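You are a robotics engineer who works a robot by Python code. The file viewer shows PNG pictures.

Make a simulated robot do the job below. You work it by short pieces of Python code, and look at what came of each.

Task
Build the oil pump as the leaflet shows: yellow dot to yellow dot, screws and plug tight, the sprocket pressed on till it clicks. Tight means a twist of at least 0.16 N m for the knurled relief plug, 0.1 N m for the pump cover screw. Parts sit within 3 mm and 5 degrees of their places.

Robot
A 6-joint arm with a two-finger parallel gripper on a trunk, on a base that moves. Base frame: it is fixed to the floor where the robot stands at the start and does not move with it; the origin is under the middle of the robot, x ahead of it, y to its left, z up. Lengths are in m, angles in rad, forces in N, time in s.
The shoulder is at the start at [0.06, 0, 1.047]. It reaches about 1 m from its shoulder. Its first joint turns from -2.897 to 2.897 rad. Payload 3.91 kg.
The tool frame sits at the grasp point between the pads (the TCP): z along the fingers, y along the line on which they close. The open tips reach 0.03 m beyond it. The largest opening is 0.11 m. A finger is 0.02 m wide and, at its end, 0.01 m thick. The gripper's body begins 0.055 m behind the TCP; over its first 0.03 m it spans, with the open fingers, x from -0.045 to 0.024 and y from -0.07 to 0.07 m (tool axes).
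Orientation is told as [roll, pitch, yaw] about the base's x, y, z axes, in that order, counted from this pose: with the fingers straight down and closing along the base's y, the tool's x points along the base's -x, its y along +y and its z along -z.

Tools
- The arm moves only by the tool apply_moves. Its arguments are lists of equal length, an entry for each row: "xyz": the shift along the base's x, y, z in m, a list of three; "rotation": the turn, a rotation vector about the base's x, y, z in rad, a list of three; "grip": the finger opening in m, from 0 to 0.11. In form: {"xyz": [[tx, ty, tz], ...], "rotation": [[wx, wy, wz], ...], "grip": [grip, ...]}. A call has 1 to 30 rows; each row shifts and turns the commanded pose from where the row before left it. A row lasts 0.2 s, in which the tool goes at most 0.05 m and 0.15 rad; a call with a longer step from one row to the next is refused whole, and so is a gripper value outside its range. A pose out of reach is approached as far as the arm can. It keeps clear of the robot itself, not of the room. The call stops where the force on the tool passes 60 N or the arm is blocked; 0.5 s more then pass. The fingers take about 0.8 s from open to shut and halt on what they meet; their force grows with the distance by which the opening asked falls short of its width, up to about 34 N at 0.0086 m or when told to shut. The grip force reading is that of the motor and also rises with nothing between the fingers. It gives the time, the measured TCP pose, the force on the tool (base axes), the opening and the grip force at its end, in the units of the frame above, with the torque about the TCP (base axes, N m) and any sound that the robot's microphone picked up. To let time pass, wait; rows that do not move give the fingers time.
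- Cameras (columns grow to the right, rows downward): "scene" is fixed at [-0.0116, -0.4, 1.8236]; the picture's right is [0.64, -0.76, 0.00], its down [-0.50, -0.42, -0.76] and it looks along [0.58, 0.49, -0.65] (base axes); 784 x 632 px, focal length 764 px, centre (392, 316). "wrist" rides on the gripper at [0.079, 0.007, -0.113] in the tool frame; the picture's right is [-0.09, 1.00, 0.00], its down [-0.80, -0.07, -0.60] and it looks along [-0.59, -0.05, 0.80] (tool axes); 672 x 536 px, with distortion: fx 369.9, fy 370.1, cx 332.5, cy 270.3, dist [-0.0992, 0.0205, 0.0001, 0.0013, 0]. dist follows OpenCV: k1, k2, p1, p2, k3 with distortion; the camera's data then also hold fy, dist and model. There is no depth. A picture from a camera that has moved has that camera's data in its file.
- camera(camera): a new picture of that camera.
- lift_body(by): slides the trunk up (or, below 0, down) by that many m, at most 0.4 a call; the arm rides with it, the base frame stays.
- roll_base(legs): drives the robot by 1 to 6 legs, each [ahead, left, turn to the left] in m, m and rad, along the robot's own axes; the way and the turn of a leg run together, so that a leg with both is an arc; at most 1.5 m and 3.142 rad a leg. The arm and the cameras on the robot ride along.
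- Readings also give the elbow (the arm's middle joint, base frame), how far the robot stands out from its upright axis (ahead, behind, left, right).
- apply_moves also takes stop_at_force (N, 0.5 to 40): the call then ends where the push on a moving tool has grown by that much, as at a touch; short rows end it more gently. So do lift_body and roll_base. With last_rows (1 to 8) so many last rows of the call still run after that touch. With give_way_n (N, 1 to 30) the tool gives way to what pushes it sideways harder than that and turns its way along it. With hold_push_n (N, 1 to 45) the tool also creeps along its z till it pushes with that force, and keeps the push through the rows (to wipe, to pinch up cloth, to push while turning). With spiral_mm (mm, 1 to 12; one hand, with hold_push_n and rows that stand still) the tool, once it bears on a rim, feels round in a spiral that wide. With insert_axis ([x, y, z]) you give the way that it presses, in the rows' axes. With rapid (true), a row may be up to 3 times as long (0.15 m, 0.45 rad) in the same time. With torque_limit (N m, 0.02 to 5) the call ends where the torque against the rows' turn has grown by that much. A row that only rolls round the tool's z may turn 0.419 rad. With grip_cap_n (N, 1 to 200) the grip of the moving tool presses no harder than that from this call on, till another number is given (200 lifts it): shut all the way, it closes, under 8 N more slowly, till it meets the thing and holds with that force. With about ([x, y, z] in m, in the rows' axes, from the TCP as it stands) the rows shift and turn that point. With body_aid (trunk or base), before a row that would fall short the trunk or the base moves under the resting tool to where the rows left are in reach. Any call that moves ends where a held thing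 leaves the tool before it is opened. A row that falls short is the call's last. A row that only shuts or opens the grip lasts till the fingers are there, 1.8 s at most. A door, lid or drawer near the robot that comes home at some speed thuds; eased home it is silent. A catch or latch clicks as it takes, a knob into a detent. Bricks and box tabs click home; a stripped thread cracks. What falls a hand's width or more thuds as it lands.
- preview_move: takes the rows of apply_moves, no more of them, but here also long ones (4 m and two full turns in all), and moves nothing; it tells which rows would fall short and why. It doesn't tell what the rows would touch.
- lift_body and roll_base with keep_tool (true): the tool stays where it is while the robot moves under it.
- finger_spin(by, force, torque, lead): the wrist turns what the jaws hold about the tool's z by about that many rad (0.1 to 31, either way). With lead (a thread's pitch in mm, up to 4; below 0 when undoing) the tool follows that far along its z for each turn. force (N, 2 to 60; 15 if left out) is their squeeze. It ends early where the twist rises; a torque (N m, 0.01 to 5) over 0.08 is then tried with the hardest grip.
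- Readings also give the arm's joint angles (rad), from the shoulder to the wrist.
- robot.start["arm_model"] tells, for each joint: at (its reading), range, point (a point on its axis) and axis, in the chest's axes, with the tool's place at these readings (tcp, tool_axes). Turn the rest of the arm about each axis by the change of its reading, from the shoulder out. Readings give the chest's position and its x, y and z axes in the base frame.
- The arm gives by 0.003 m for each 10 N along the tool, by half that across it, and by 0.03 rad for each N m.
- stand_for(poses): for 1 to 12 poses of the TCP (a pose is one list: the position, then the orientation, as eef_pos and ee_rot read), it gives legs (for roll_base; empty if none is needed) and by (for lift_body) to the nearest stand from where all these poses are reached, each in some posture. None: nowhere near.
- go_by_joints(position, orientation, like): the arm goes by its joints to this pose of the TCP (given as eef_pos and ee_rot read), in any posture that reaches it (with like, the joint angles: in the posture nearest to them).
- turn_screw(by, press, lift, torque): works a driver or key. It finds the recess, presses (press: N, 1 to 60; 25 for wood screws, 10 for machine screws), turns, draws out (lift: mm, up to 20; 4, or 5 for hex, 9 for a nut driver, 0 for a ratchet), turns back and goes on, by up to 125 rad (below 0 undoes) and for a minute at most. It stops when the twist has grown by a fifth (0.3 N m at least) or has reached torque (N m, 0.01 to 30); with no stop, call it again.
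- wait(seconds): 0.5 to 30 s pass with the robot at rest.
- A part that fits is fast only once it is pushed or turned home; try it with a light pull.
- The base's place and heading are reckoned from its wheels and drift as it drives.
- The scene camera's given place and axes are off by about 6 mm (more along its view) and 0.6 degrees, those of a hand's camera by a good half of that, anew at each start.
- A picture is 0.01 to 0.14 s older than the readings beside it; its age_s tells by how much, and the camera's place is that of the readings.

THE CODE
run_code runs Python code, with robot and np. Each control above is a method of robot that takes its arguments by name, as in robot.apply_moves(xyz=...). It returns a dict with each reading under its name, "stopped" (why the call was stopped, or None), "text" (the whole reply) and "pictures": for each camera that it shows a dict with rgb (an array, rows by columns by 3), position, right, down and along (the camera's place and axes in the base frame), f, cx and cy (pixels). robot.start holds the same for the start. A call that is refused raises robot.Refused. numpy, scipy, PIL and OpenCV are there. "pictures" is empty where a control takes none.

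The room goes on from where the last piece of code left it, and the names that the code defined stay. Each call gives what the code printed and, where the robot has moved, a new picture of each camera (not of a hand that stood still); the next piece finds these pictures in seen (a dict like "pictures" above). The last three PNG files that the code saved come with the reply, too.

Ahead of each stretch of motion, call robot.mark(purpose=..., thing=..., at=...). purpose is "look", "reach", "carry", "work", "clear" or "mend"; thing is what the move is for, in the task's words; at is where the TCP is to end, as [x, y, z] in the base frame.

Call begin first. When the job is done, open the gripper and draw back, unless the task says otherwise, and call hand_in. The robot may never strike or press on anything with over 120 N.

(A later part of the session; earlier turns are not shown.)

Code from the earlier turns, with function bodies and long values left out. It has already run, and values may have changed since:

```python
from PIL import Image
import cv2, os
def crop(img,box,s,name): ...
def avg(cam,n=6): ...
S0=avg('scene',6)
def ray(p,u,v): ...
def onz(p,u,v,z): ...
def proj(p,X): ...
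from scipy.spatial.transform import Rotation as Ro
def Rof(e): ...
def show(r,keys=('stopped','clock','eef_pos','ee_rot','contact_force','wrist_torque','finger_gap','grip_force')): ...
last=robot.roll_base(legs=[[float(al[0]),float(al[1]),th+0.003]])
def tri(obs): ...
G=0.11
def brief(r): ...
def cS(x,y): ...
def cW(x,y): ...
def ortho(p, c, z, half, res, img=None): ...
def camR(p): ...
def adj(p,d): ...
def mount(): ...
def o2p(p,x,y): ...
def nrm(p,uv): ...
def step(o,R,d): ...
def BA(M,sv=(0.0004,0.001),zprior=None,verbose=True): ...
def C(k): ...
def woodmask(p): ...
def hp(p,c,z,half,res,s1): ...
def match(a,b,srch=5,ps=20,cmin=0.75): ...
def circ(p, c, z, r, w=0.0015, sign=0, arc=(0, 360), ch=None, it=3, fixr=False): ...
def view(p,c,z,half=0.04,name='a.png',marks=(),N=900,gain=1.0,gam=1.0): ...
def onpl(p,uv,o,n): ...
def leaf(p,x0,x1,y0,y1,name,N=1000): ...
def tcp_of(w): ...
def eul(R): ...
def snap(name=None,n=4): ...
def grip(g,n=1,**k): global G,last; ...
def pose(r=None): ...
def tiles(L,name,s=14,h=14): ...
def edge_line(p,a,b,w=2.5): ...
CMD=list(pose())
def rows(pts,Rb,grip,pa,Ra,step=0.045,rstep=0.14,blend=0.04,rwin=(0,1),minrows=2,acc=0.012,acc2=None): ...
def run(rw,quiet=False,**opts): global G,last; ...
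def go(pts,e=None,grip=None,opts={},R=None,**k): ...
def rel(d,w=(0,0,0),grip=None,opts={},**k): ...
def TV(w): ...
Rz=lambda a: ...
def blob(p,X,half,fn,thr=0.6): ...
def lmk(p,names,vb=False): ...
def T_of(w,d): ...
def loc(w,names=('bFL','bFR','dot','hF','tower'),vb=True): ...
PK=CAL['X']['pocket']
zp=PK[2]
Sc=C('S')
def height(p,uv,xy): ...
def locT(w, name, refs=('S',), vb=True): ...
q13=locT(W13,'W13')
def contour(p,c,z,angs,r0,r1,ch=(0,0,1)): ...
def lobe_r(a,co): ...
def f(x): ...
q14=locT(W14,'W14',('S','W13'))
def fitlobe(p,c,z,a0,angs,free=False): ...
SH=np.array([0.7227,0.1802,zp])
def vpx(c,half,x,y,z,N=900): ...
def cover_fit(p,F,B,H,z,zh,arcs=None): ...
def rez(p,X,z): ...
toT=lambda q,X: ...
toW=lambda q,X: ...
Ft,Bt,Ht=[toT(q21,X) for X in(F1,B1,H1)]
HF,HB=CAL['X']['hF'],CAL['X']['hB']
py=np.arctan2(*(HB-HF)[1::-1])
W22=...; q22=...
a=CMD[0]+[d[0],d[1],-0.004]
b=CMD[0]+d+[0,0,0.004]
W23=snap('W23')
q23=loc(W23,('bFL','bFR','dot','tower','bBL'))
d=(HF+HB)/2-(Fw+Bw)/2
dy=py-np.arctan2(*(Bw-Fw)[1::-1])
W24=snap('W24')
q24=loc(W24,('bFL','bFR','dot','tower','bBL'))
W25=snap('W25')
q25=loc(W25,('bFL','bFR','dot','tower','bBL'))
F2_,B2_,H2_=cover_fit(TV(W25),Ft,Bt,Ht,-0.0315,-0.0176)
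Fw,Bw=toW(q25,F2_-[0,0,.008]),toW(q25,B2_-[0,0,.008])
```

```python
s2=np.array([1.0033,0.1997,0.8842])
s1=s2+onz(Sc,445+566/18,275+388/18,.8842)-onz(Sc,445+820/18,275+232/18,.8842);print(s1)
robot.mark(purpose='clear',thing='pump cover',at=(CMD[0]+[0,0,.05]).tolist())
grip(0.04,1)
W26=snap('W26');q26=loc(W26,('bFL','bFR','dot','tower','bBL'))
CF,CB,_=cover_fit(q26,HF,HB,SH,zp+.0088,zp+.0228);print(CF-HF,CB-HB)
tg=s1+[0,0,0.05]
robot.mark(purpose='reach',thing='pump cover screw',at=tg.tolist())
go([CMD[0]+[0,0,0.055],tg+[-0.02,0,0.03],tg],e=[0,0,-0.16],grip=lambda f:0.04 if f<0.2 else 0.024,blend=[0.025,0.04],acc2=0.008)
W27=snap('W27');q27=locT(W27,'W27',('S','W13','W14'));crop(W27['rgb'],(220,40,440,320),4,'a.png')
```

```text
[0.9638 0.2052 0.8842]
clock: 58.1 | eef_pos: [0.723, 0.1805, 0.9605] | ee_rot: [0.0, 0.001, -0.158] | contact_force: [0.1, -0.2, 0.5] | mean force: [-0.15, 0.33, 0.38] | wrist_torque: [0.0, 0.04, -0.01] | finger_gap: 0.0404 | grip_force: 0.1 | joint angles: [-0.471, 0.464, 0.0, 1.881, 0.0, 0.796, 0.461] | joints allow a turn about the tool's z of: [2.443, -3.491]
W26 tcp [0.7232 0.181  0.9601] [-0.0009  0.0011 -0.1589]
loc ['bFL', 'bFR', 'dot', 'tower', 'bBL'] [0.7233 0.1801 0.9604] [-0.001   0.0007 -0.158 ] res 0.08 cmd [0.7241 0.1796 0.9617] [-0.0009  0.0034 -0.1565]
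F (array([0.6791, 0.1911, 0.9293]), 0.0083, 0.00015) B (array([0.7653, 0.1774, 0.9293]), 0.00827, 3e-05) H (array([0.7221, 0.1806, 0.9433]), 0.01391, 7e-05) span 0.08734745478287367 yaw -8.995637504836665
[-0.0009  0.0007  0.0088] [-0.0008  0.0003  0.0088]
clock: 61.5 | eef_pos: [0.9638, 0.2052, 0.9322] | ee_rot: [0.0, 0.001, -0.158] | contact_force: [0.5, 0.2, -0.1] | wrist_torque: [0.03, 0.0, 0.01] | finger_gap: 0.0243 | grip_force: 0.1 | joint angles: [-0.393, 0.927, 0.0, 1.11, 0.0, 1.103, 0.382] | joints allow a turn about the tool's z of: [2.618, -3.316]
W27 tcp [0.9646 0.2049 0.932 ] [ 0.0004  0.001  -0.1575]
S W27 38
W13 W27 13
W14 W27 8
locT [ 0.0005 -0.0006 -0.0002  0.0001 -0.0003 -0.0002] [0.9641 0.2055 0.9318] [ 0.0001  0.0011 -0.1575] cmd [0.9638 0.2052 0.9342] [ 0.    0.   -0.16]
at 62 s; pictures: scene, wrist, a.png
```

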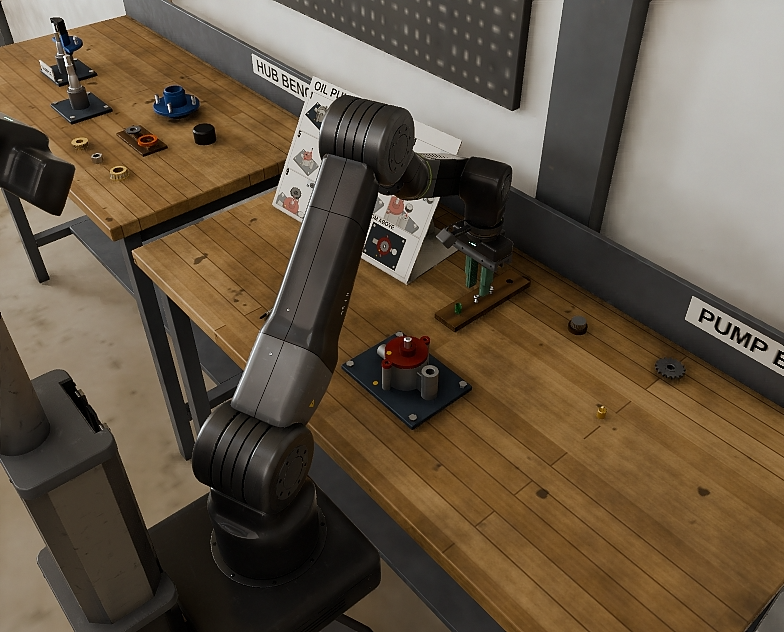

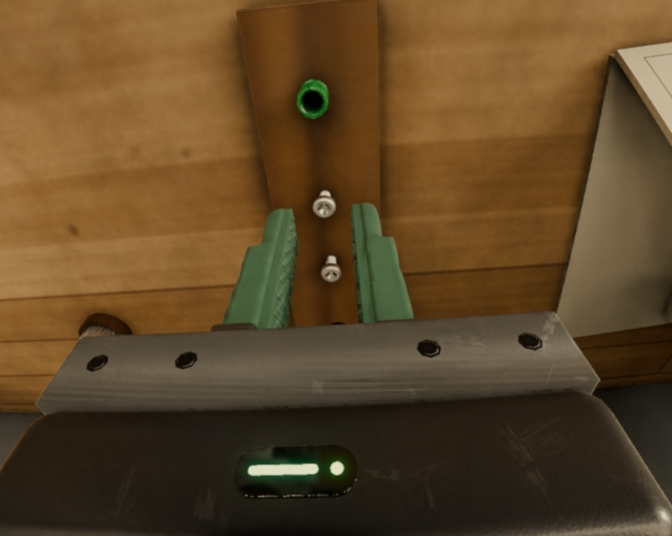

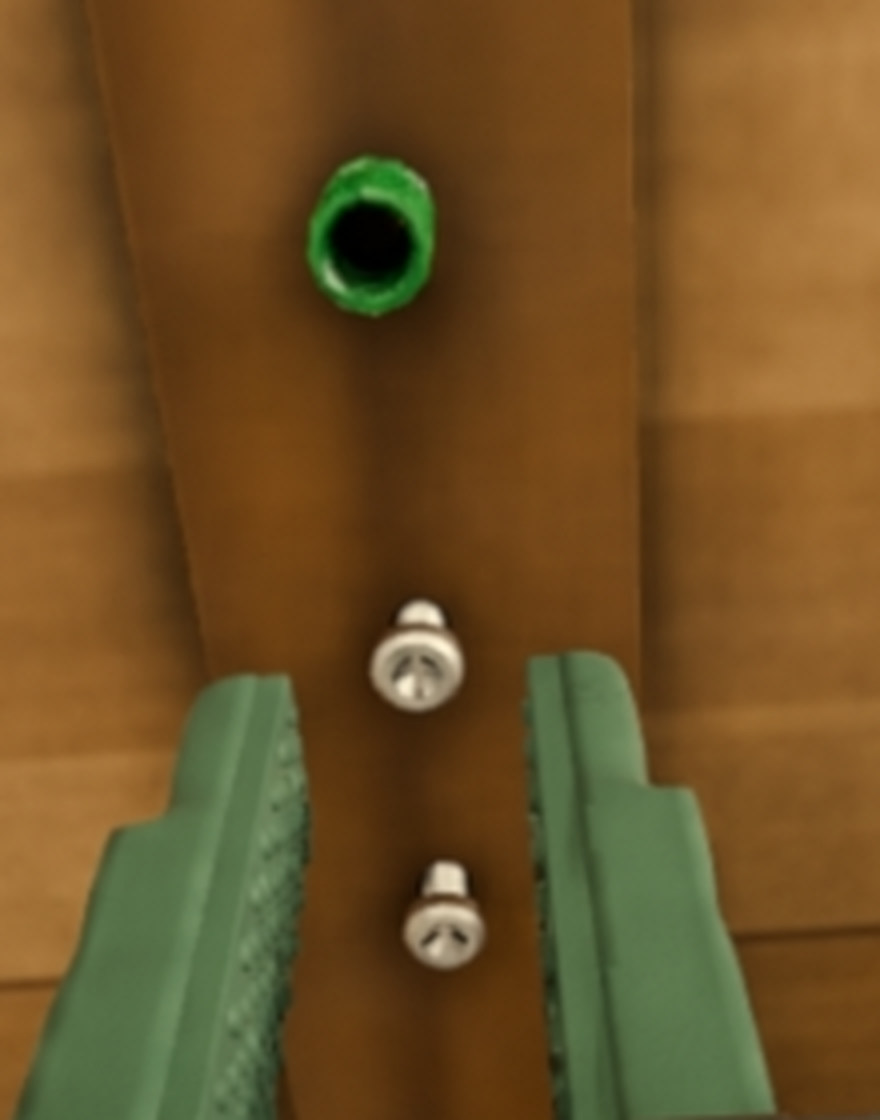

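```python
print(tri([(q14,200+415/3.5,312/3.5),(q27,220+444/4,937/4),(q13,200+459/4,285/4)]))
print('rack',tri([(q27,237.5,11.5),(Sc,330+627/5,235+468/5)]),tri([(q27,237.5,11.5),(C('W2'),180+728/3.5,980/3.5)]))
for z in (0.883,0.884,0.885): print(circ(q14,s2,z,0.0057,0.001,sign=-1,ch=[0,0,1]),circ(q27,s2,z,0.0057,0.0015,sign=-1,ch=[0,0,1],arc=(-110,90)),circ(q27,s1,z,0.0057,0.0015,sign=-1,ch=[0,0,1],arc=(-110,90)))
def side(p,c,yaw,half=0.02,name='a.png',N=800,gain=1.0):
    # upright plane through c, facing the heading yaw; grid of 2 mm
    u=Rz(yaw)@[0,-1,0];s=(np.arange(N)+.5)/N*2*half-half;A,Z=np.meshgrid(s,-s)
    Q=np.array(c)+A.reshape(-1,1)*u+Z.reshape(-1,1)*[0,0,1];uv=(proj(p,Q)-.5).reshape(N,N,2).astype(np.float32)
    o=np.clip(cv2.remap(p['rgb'],uv[...,0],uv[...,1],cv2.INTER_CUBIC)*gain,0,255).astype(np.uint8)
    for k in np.arange(-half,half,0.002):
        y=int((half-k)/(2*half)*N);cv2.line(o,(N//2-6,y),(N//2+6,y),(0,255,255),1);cv2.putText(o,'%.3f'%(c[2]+k),(5,y+4),0,0.45,(0,255,255),1)
    Image.fromarray(o).save(name)
def over(p,circles,box,s,name):
    im=np.array(Image.fromarray(p['rgb']).crop(box).resize((int((box[2]-box[0])*s),int((box[3]-box[1])*s)),Image.BICUBIC))
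    a=np.linspace(0,2*np.pi,60)
    for c,r in circles:
        uv=(proj(p,np.array(c)+r*np.c_[np.cos(a),np.sin(a),0*a])-box[:2])*s
        cv2.polylines(im,[(uv*16).astype(np.int32)],False,(0,255,255),1,cv2.LINE_AA,4)
    Image.fromarray(im).save(name)
c1=circ(q27,s1,.884,0.0057,0.0015,sign=-1,ch=[0,0,1],arc=(-110,90))[0]
over(q27,[(np.r_[c1[:2],.884],.0056),(np.r_[c1[:2],.881],.0056),(np.r_[c1[:2],.871],.003)],(300,180,348,228),20,'a.png')
```

```text
(array([1.0113, 0.196 , 0.8279]), [array([ 0.5, -2.2]), array([-1.7,  0.3]), array([1.5, 1.5])])
rack (array([0.8764, 0.1906, 0.8692]), [array([-0.3,  0.5]), array([-0.1,  0. ])]) (array([0.8762, 0.1905, 0.8676]), [array([ 0.1, -0.1]), array([-0.1,  0. ])])
(array([1.0035, 0.1992, 0.883 ]), 0.00514, 0.00016) (array([1.0041, 0.1992, 0.883 ]), 0.00534, 0.00012) (array([0.964 , 0.2054, 0.883 ]), 0.00552, 5e-05)
(array([1.0034, 0.1993, 0.884 ]), 0.00511, 0.00017) (array([1.0034, 0.1993, 0.884 ]), 0.0053, 0.00011) (array([0.9635, 0.2055, 0.884 ]), 0.00548, 5e-05)
(array([1.0032, 0.1993, 0.885 ]), 0.00507, 0.00016) (array([1.0027, 0.1995, 0.885 ]), 0.00526, 0.00011) (array([0.9631, 0.2057, 0.885 ]), 0.00545, 5e-05)
at 62 s; pictures: a.png
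```

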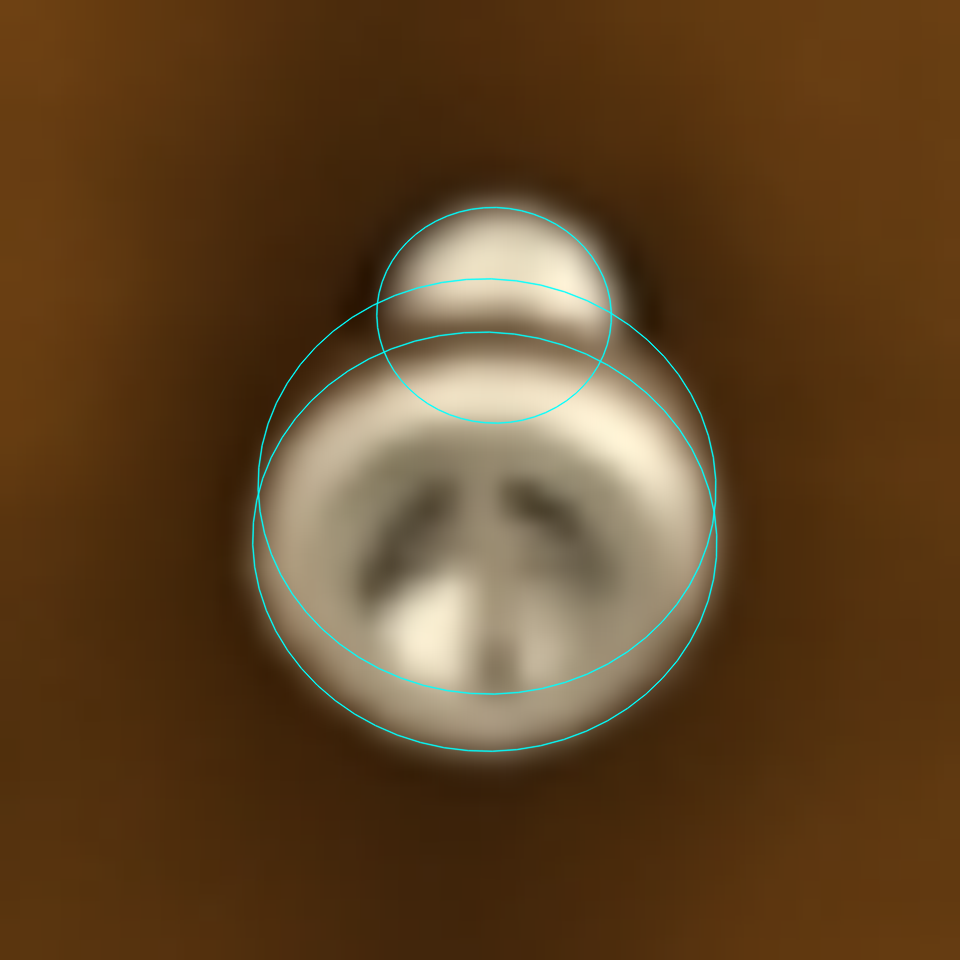

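```python
CMD[0]=q27['t'].copy()
tg=np.array([0.9635,0.2055,0.908])
robot.mark(purpose='reach',thing='pump cover screw',at=tg.tolist())
go([tg],acc=0.005,grip=0.02)
W28=snap('W28');q28=locT(W28,'W28',('S','W27'))
print(toT(q28,c1));crop(W28['rgb'],(270,170,380,290),8,'a.png')
if np.linalg.norm(toT(q28,c1)[:2])<0.0015:
    grip(0.0,2)
    W29=snap('W29');q29=locT(W29,'W29',('W28',));crop(W29['rgb'],(270,170,380,290),8,'b.png')
```

```text
clock: 62.8 | eef_pos: [0.9629, 0.2051, 0.9091] | ee_rot: [-0.002, 0.003, -0.158] | contact_force: [1.0, -0.5, 0.3] | wrist_torque: [-0.02, 0.01, 0.04] | finger_gap: 0.0202 | grip_force: 0.0 | joint angles: [-0.393, 0.956, 0.0, 1.124, 0.0, 1.061, 0.382] | joints allow a turn about the tool's z of: [2.618, -3.316]
W28 tcp [0.9639 0.2053 0.9079] [-0.0013  0.0033 -0.1576]
S W28 34
W27 W28 34
locT [ 0.0001  0.0003 -0.0013 -0.0005  0.0001 -0.    ] [0.9635 0.2055 0.9092] [-0.0013  0.0028 -0.1575] cmd [0.9635 0.2055 0.908 ] [ 0.    0.   -0.16]
[ 0.0001  0.     -0.0252]
clock: 63.8 | eef_pos: [0.9634, 0.206, 0.9091] | ee_rot: [-0.002, 0.003, -0.156] | contact_force: [-0.2, 0.0, -0.7] | mean force: [0.27, -0.18, 0.21] | wrist_torque: [0.0, 0.03, 0.03] | finger_gap: 0.0098 | grip_force: 33.9 | joint angles: [-0.394, 0.956, 0.0, 1.124, -0.002, 1.061, 0.384] | joints allow a turn about the tool's z of: [2.618, -3.316]
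W29 tcp [0.9628 0.2059 0.9089] [-0.0019  0.0038 -0.1588]
W28 W29 35
locT [ 0.0002  0.0004 -0.0002 -0.0003  0.0006 -0.0011] [0.9631 0.2061 0.9093] [-0.0021  0.0036 -0.1576] cmd [0.9635 0.2055 0.908 ] [ 0.    0.   -0.16]
at 64 s; pictures: scene, wrist, a.png, b.png
```

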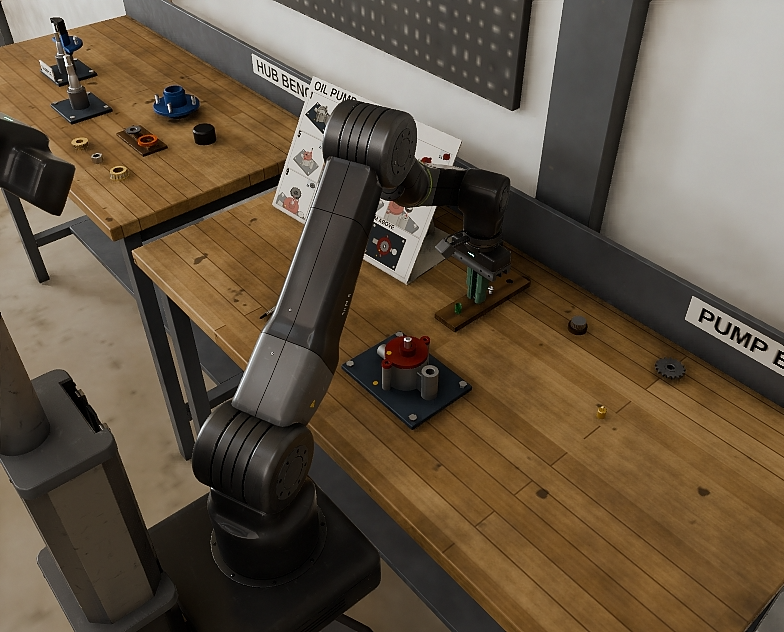

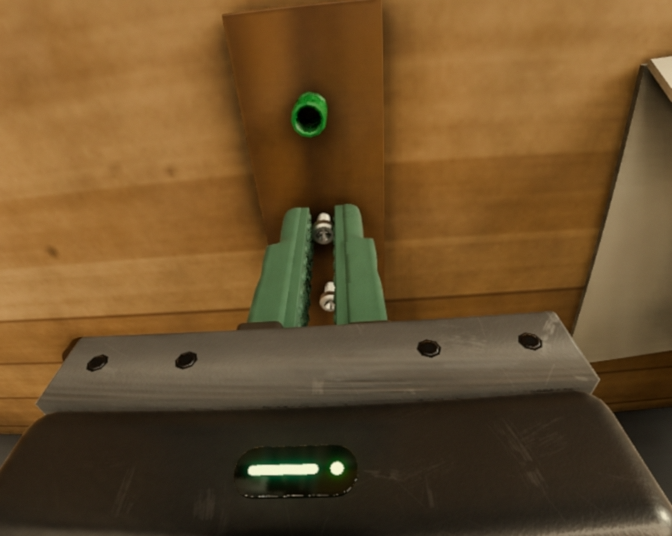

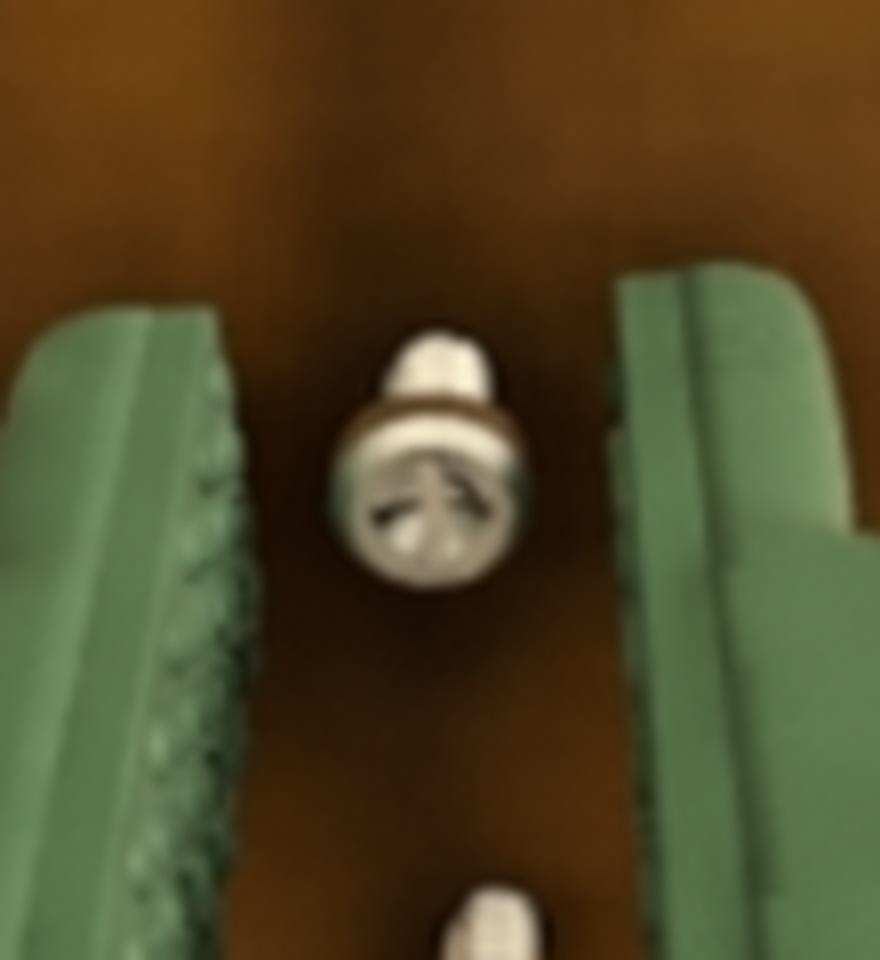

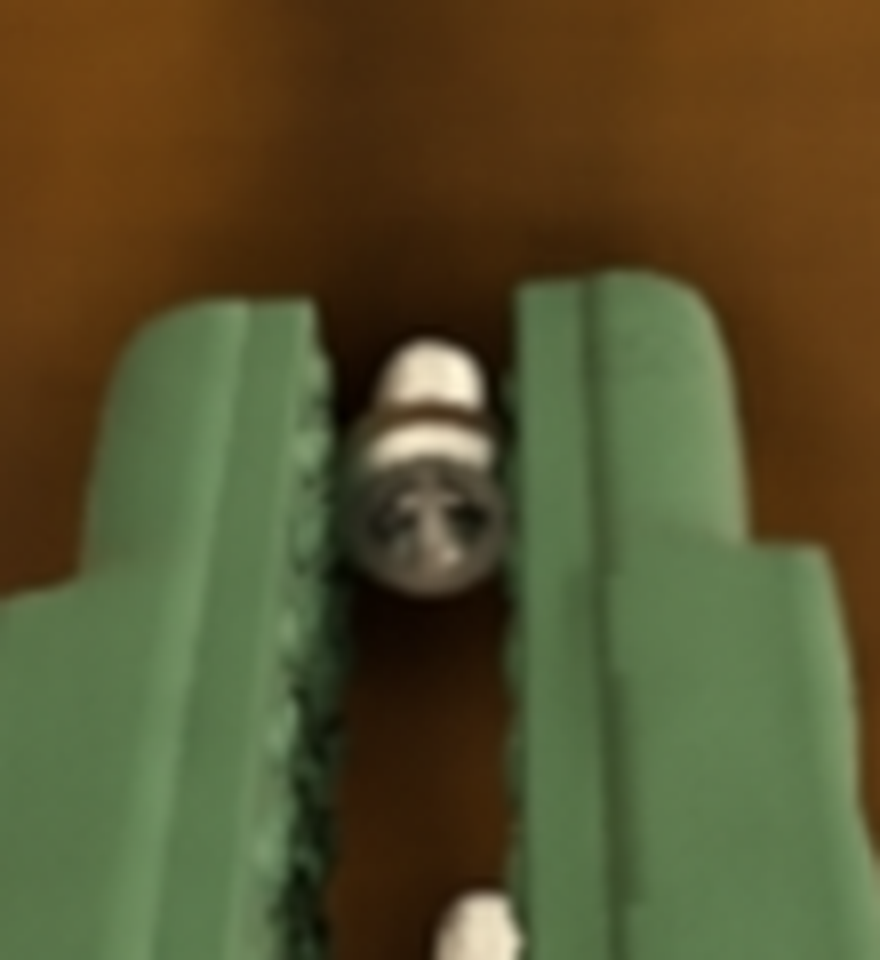

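```python
print('spring',tri([(q27,220+371/4,40+251/4),(Sc,445+243/18,275+535/18)]))
so=np.array([0.0005,0,-0.048])
aim=(HB+CB)/2
tg=np.r_[(aim-Rz(-.16)@so)[:2],0.984]
robot.mark(purpose='carry',thing='pump cover screw',at=tg.tolist())
go([CMD[0]+[0,0,0.07],[tg[0],tg[1],1.0],tg],blend=[0.04,0.02],acc=0.007,step=0.04,acc2=0.006)
W30=snap('W30');q30=loc(W30,('bFL','bFR','dot','tower','bBL','bBR'));crop(W30['rgb'],(270,150,380,270),8,'a.png')
S30=avg('scene',4);crop(S30['rgb'],(400,305,450,355),18,'b.png')
```

```text
spring (array([0.9147, 0.2132, 0.8905]), [array([-0.1,  0.1]), array([-0.,  0.])])
clock: 67.0 | eef_pos: [0.7641, 0.1782, 0.9862] | ee_rot: [-0.001, -0.001, -0.156] | contact_force: [0.6, 0.5, 0.2] | wrist_torque: [0.02, 0.02, 0.02] | finger_gap: 0.0098 | grip_force: 33.7 | joint angles: [-0.435, 0.485, 0.0, 1.742, -0.002, 0.915, 0.426] | joints allow a turn about the tool's z of: [2.443, -3.316]
W30 tcp [0.7662 0.1773 0.9859] [-0.0023 -0.0004 -0.1583]
loc ['tower', 'bBL', 'bBR'] [0.7648 0.1775 0.9857] [-0.002   0.001  -0.1586] res 0.15 cmd [0.7652 0.1773 0.984 ] [ 0.    0.   -0.16]
at 67 s; pictures: scene, wrist, a.png, b.png
```

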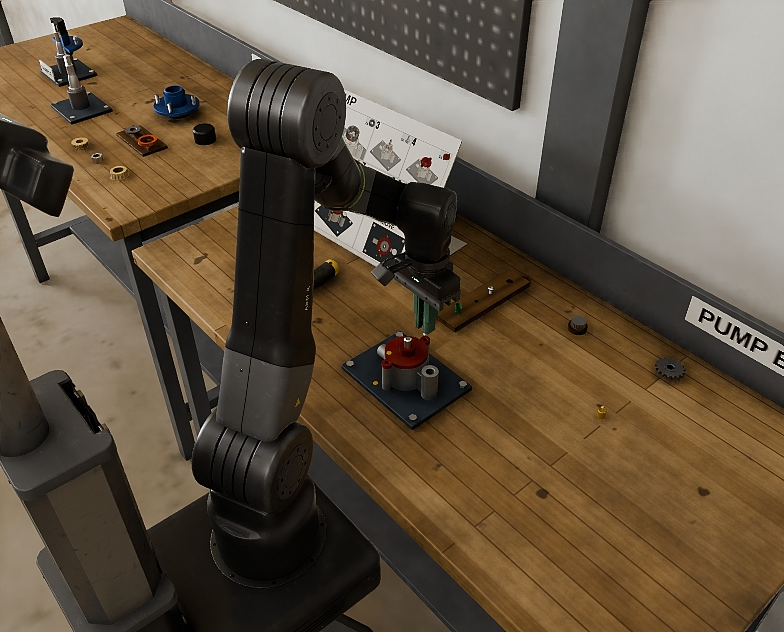

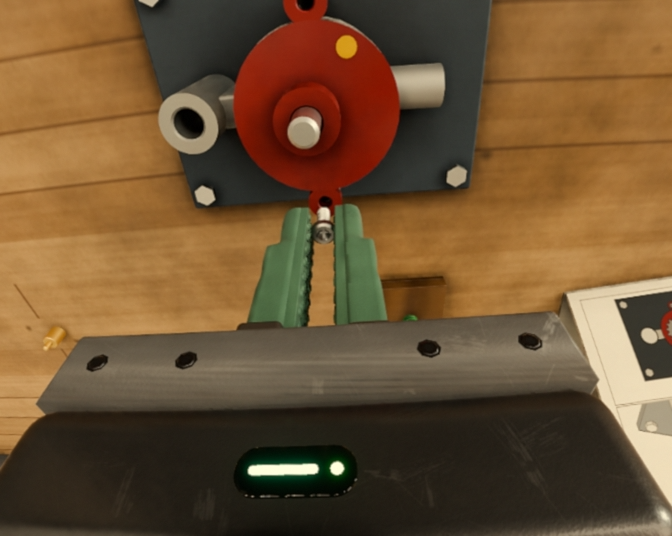

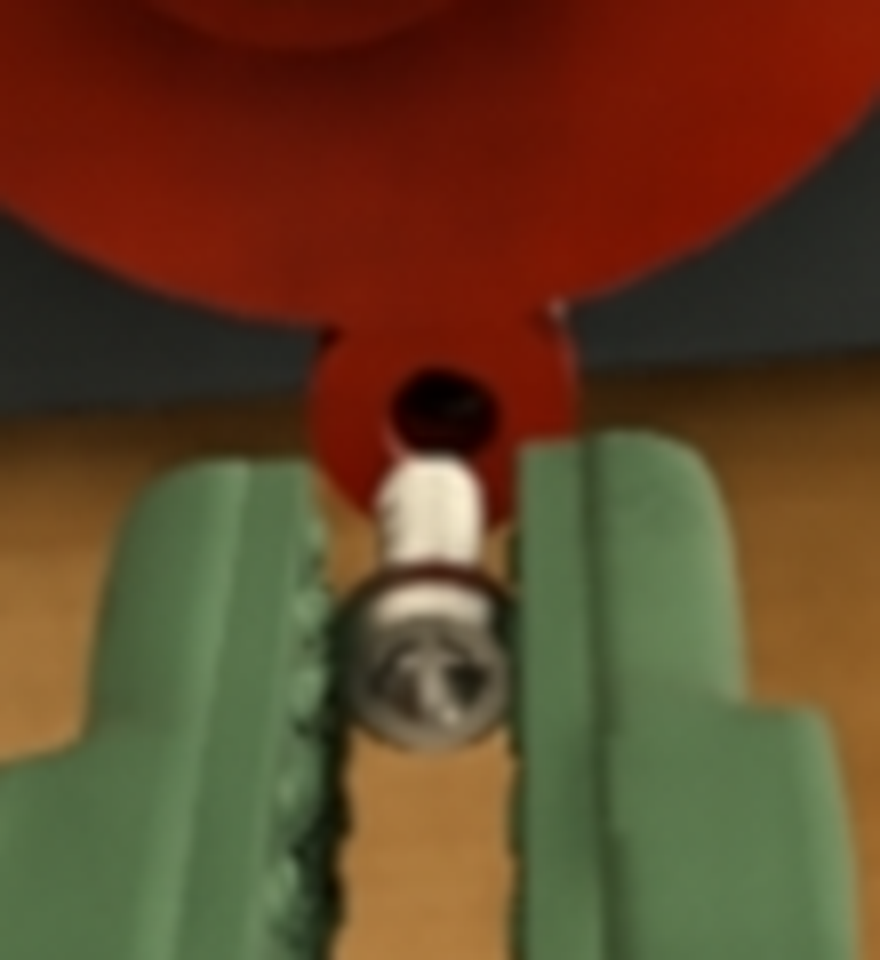

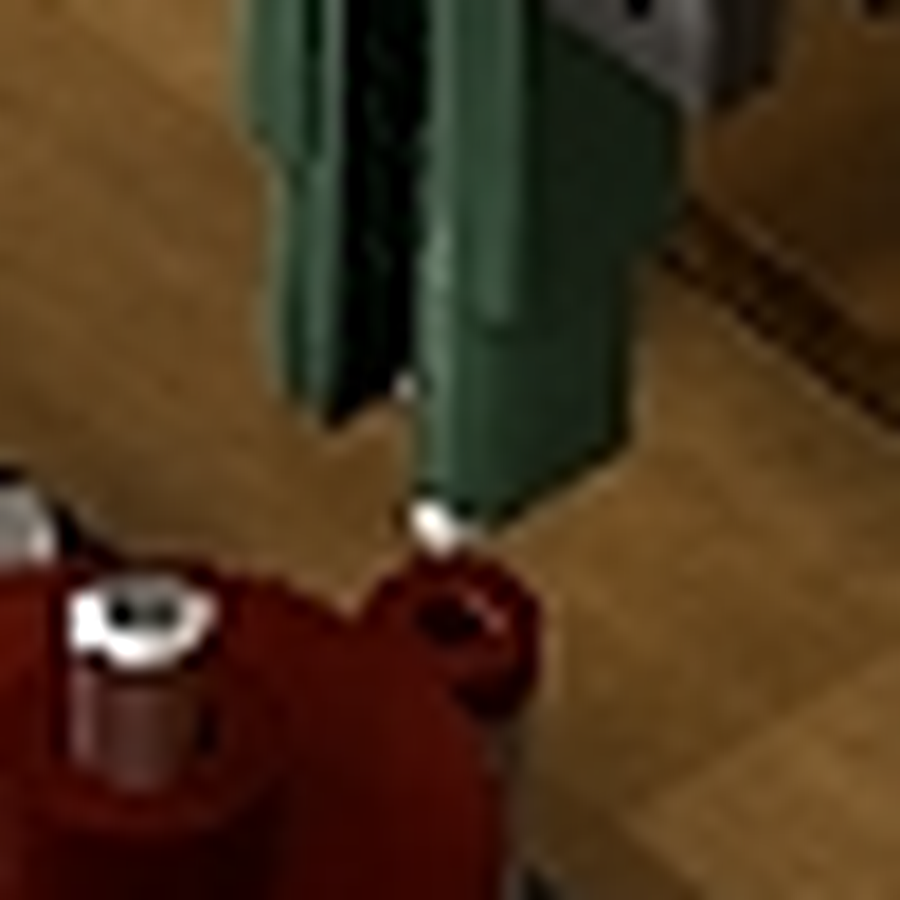

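```python
T=TV(W30)
for z in(-.040,-.042,-.044,-.046): print(z,(proj(T,[0.0005-.0027,0,z])[0]-[270,150])*8)
over(T,[([0.0005,0,-.0253],.0053),([0.0005,0,-.0285],.0053),([0.0005,0,-.043],.003)],(300,190,348,250),16,'a.png')
q30b=locT(W30,'W30',('S','W2','W10'))
for q in(q30,q30b):
  for zz in(.008,.0088):
    print(zz,circ(q,CB,zp+zz,0.0083,0.001,sign=-1,ch=[1,-1,0],arc=[(40,110),(-130,-55)],fixr=True),circ(q,PK,zp+zz,0.037,0.0015,sign=-1,ch=[1,-1,0],arc=[(15,100),(-120,-30)]))
print(tri([(q30,346.8,47.3),(q26,*proj(q26,blob(q26,onz(q26,363,165,zp+.009),.009,lambda o:o[...,1],.5)[0])[0])]))
st=tri([(q30,303.6,133),(q25,180+496/3.5,20+852/3.5)]);print('shaft',st)
tip=toW(q30,[0.0005,0,-.0435]);print(tip,HB,(proj(Sc,[tip,CB])-[400,305])*18)
```

```text
-0.04 [429.7039 492.3141]
-0.042 [430.3659 476.4995]
-0.044 [431.0159 460.9861]
-0.046 [431.6544 445.7658]
S W30 79
W2 W30 56
W10 W30 44
locT [-0.0002 -0.0012 -0.0007  0.001   0.0009 -0.0005] [0.7647 0.1775 0.9857] [-0.0018  0.0005 -0.1574] cmd [0.7652 0.1773 0.984 ] [ 0.    0.   -0.16]
0.008 (array([0.7663, 0.177 , 0.9285]), 0.0083, 0.00019) (array([0.7236, 0.1839, 0.9285]), 0.0369, 5e-05)
0.0088 (array([0.7659, 0.1772, 0.9293]), 0.0083, 0.00017) (array([0.7234, 0.1839, 0.9293]), 0.03673, 5e-05)
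0.008 (array([0.7663, 0.1771, 0.9285]), 0.0083, 0.00018) (array([0.7236, 0.1839, 0.9285]), 0.03688, 5e-05)
0.0088 (array([0.7659, 0.1772, 0.9293]), 0.0083, 0.00016) (array([0.7234, 0.184 , 0.9293]), 0.03671, 4e-05)
(array([0.7005, 0.2027, 0.9274]), [array([-0.1,  0. ]), array([ 0.1, -0. ])])
shaft (array([0.7216, 0.1808, 0.9618]), [array([-0.2,  0. ]), array([ 0.2, -0. ])])
[0.7652 0.1773 0.9422] [0.7661 0.1771 0.9205] [[446.3094 512.5484]
 [442.8285 610.9649]]
at 67 s; pictures: a.png
```

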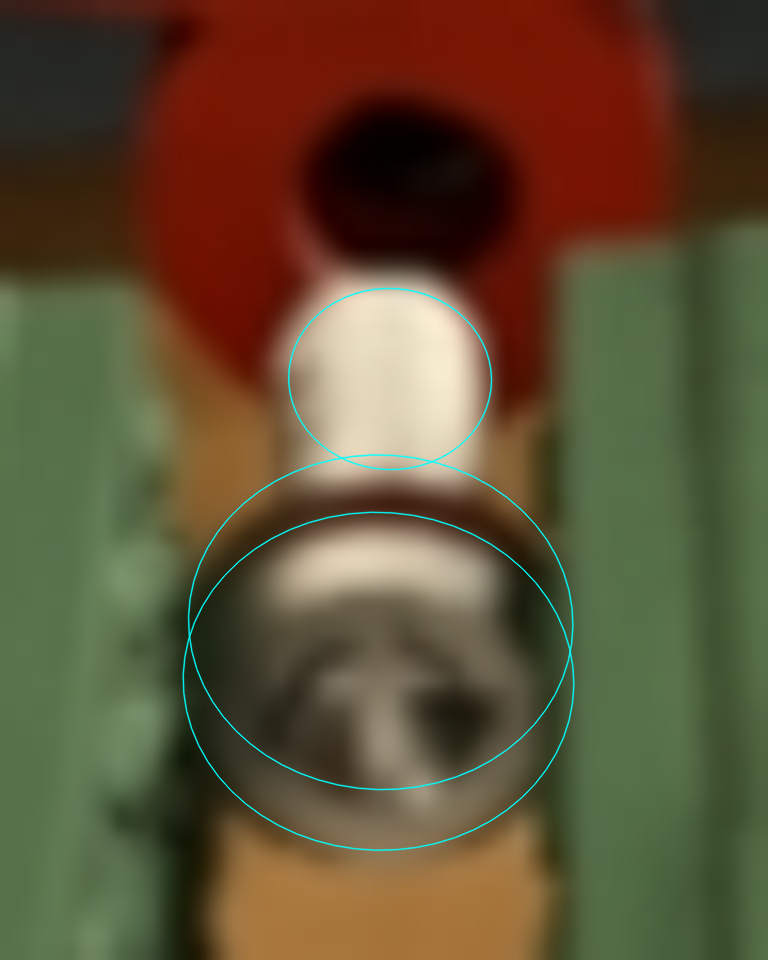

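```python
a=CMD[0]+[0.0006,0.0,-0.005];b=a+[0,0,-0.019]
robot.mark(purpose='carry',thing='pump cover screw',at=b.tolist())
go([a,b],blend=0.002,acc=0.002,step=0.002,opts=dict(stop_at_force=3.5))
W31=snap('W31');q31=locT(W31,'W31',('S','W30','W10'));crop(W31['rgb'],(270,150,380,270),8,'a.png')
```

```text
clock: 70.1 | eef_pos: [0.7649, 0.1755, 0.9628] | ee_rot: [-0.001, -0.001, -0.156] | contact_force: [0.4, 0.2, -0.1] | wrist_torque: [0.0, 0.0, 0.03] | finger_gap: 0.0098 | grip_force: 34.2 | joint angles: [-0.433, 0.531, 0.0, 1.763, -0.002, 0.848, 0.424] | joints allow a turn about the tool's z of: [2.443, -3.316]
W31 tcp [0.7661 0.1778 0.9621] [-0.0024 -0.0006 -0.1563]
S W31 55
W30 W31 56
W10 W31 30
locT [-0.0009 -0.0005 -0.0004  0.0001  0.0002  0.0014] [0.7653 0.1772 0.9622] [-0.0014 -0.0006 -0.1573] cmd [0.7658 0.1773 0.96  ] [ 0.    0.   -0.16]
at 70 s; pictures: scene, wrist, a.png
```

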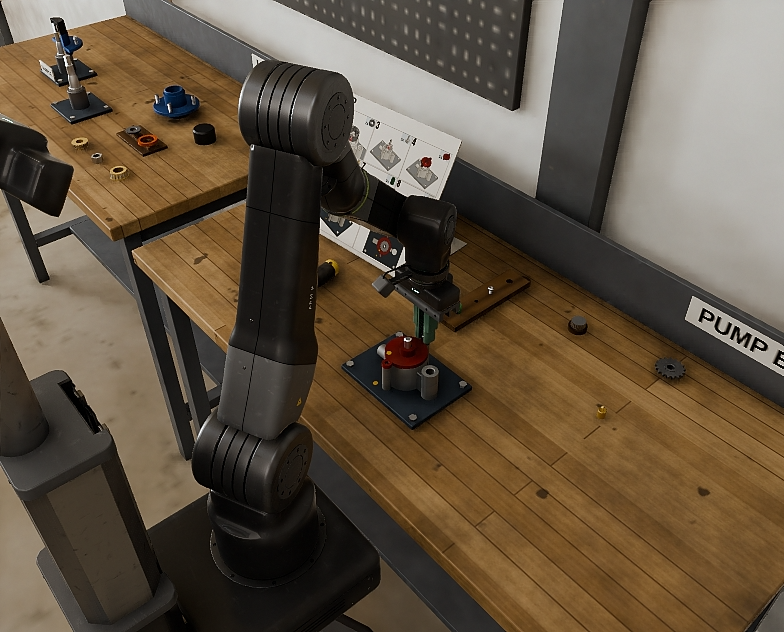

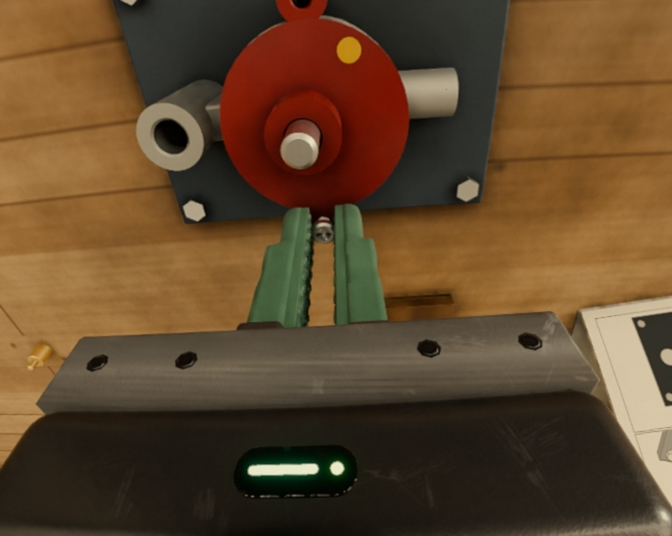

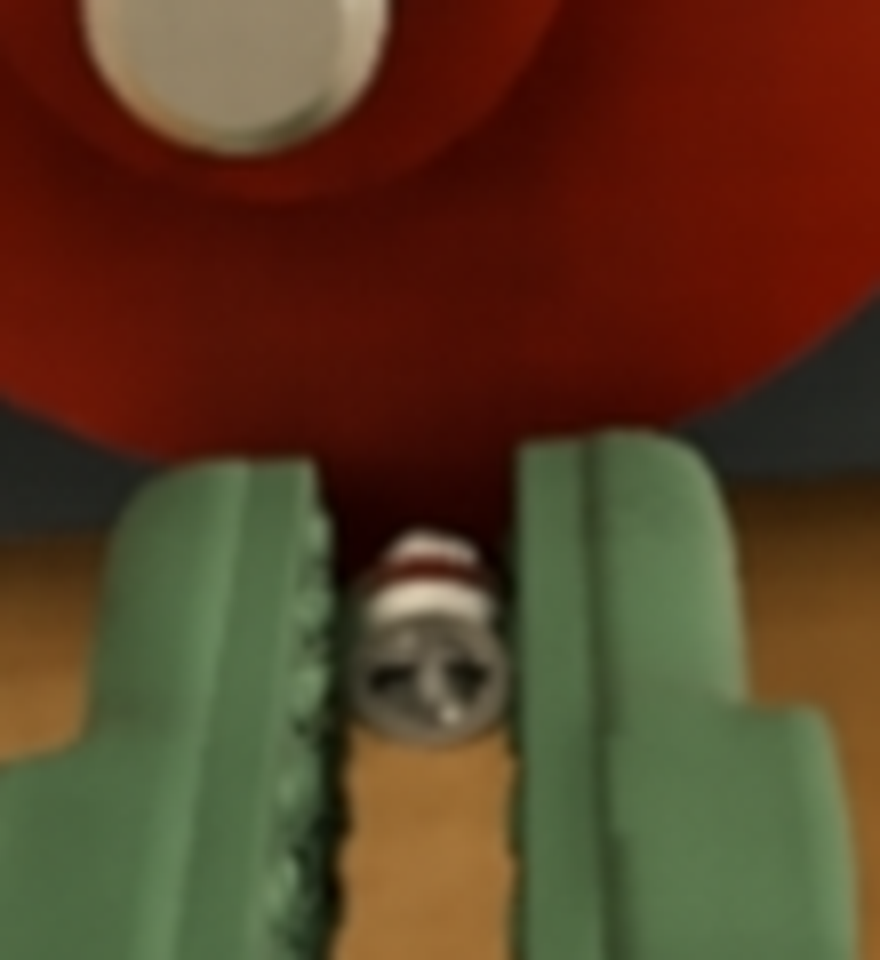

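```python
robot.mark(purpose='carry',thing='pump cover screw',at=(CMD[0]+[0,0,-.003]).tolist())
rel([0,0,-0.004],acc=0.002,step=0.001,opts=dict(stop_at_force=3.0))
W32=snap('W32');q32=locT(W32,'W32',('S','W30','W31'));crop(W32['rgb'],(270,150,380,270),8,'a.png')
```

```text
clock: 71.1 | eef_pos: [0.7648, 0.1778, 0.9608] | ee_rot: [-0.001, -0.001, -0.156] | contact_force: [0.3, -1.4, -0.8] | wrist_torque: [-0.02, -0.01, 0.02] | finger_gap: 0.0098 | grip_force: 34.3 | joint angles: [-0.435, 0.531, 0.0, 1.765, -0.002, 0.846, 0.426] | joints allow a turn about the tool's z of: [2.443, -3.316] | stopped in row 2: the force on the tool changed by as much as was asked; the commanded pose now lies on the row's line, as far along as the tool got
W32 tcp [0.7657 0.1777 0.9611] [-0.0022 -0.0019 -0.1594]
S W32 56
W30 W32 61
W31 W32 60
locT [-0.0007 -0.0001 -0.0006  0.0019  0.0015 -0.001 ] [0.765  0.1773 0.9614] [-0.0014 -0.0001 -0.1577] cmd [0.7653 0.1777 0.961 ] [-0.0016 -0.0015 -0.1577]
at 71 s; pictures: scene, wrist, a.png
```

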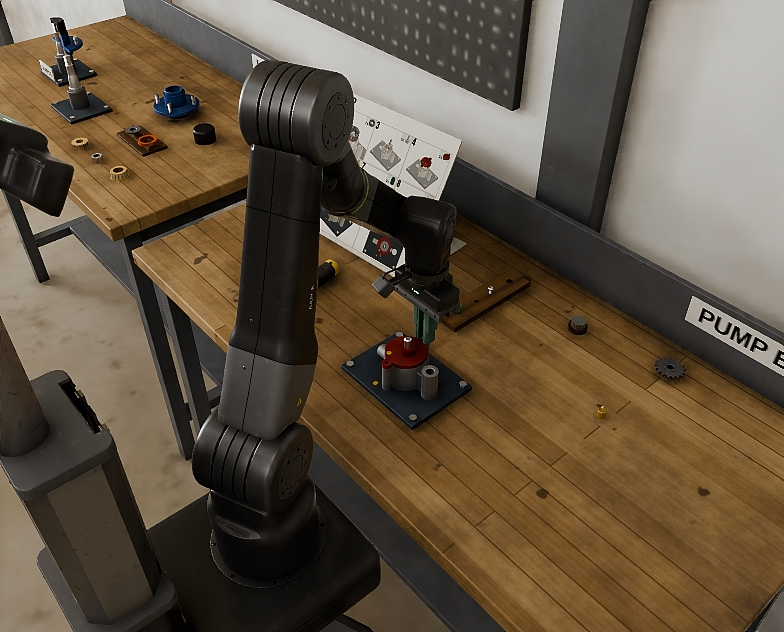

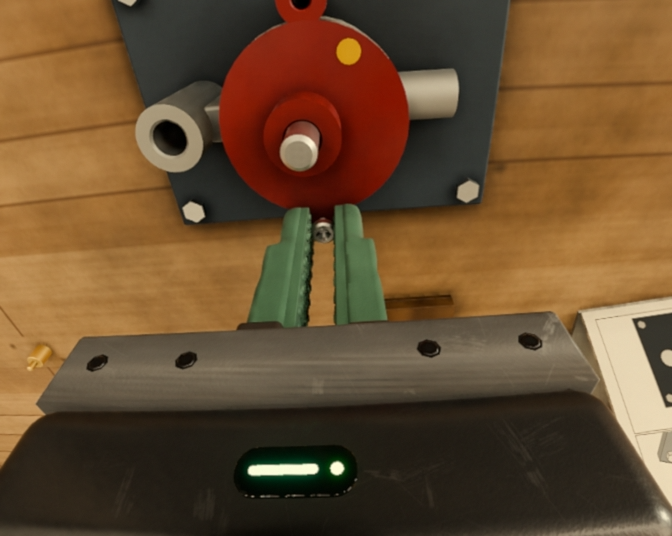

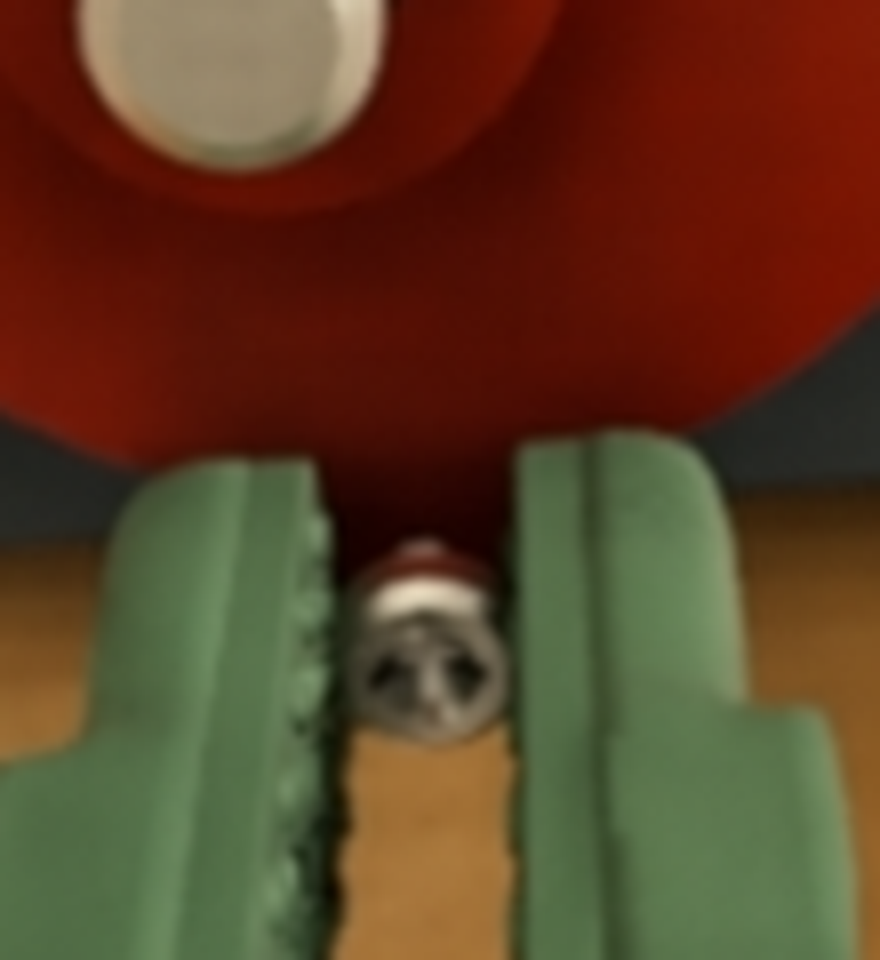

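```python
def spin(**k):
    global last,G
    last=robot.finger_spin(**k);brief(last);G=last['finger_gap'];CMD[:]=pose();return last
robot.mark(purpose='work',thing='pump cover screw',at=(CMD[0]+[0,0,-.0015]).tolist())
spin(by=12.6,force=15,lead=0.7)
W33=snap('W33');q33=locT(W33,'W33',('S','W30','W31'));crop(W33['rgb'],(270,150,380,270),8,'a.png')
S33=avg('scene',4);crop(S33['rgb'],(400,305,450,355),18,'b.png')
```

```text
clock: 100.9 | eef_pos: [0.7652, 0.1769, 0.9588] | ee_rot: [-0.01, 0.005, -0.202] | contact_force: [0.4, 0.1, 0.7] | mean force: [-0.42, 0.77, -1.01] | wrist_torque: [-0.02, 0.0, -0.04] | finger_gap: 0.018 | grip_force: 0.1 | joint angles: [-0.435, 0.538, 0.0, 1.759, -0.007, 0.85, 0.475] | fingers rolled: 12.601 | strokes: 6
W33 tcp [0.7672 0.1772 0.959 ] [-0.0077  0.006  -0.2039]
S W33 46
W30 W33 52
W31 W33 50
locT [-0.0007 -0.0009 -0.0012 -0.001   0.0004 -0.0009] [0.7657 0.177  0.9595] [-0.008   0.005  -0.2029] cmd [0.7662 0.1771 0.9589] [-0.0088  0.0055 -0.2029]
at 101 s; pictures: scene, wrist, a.png, b.png
```

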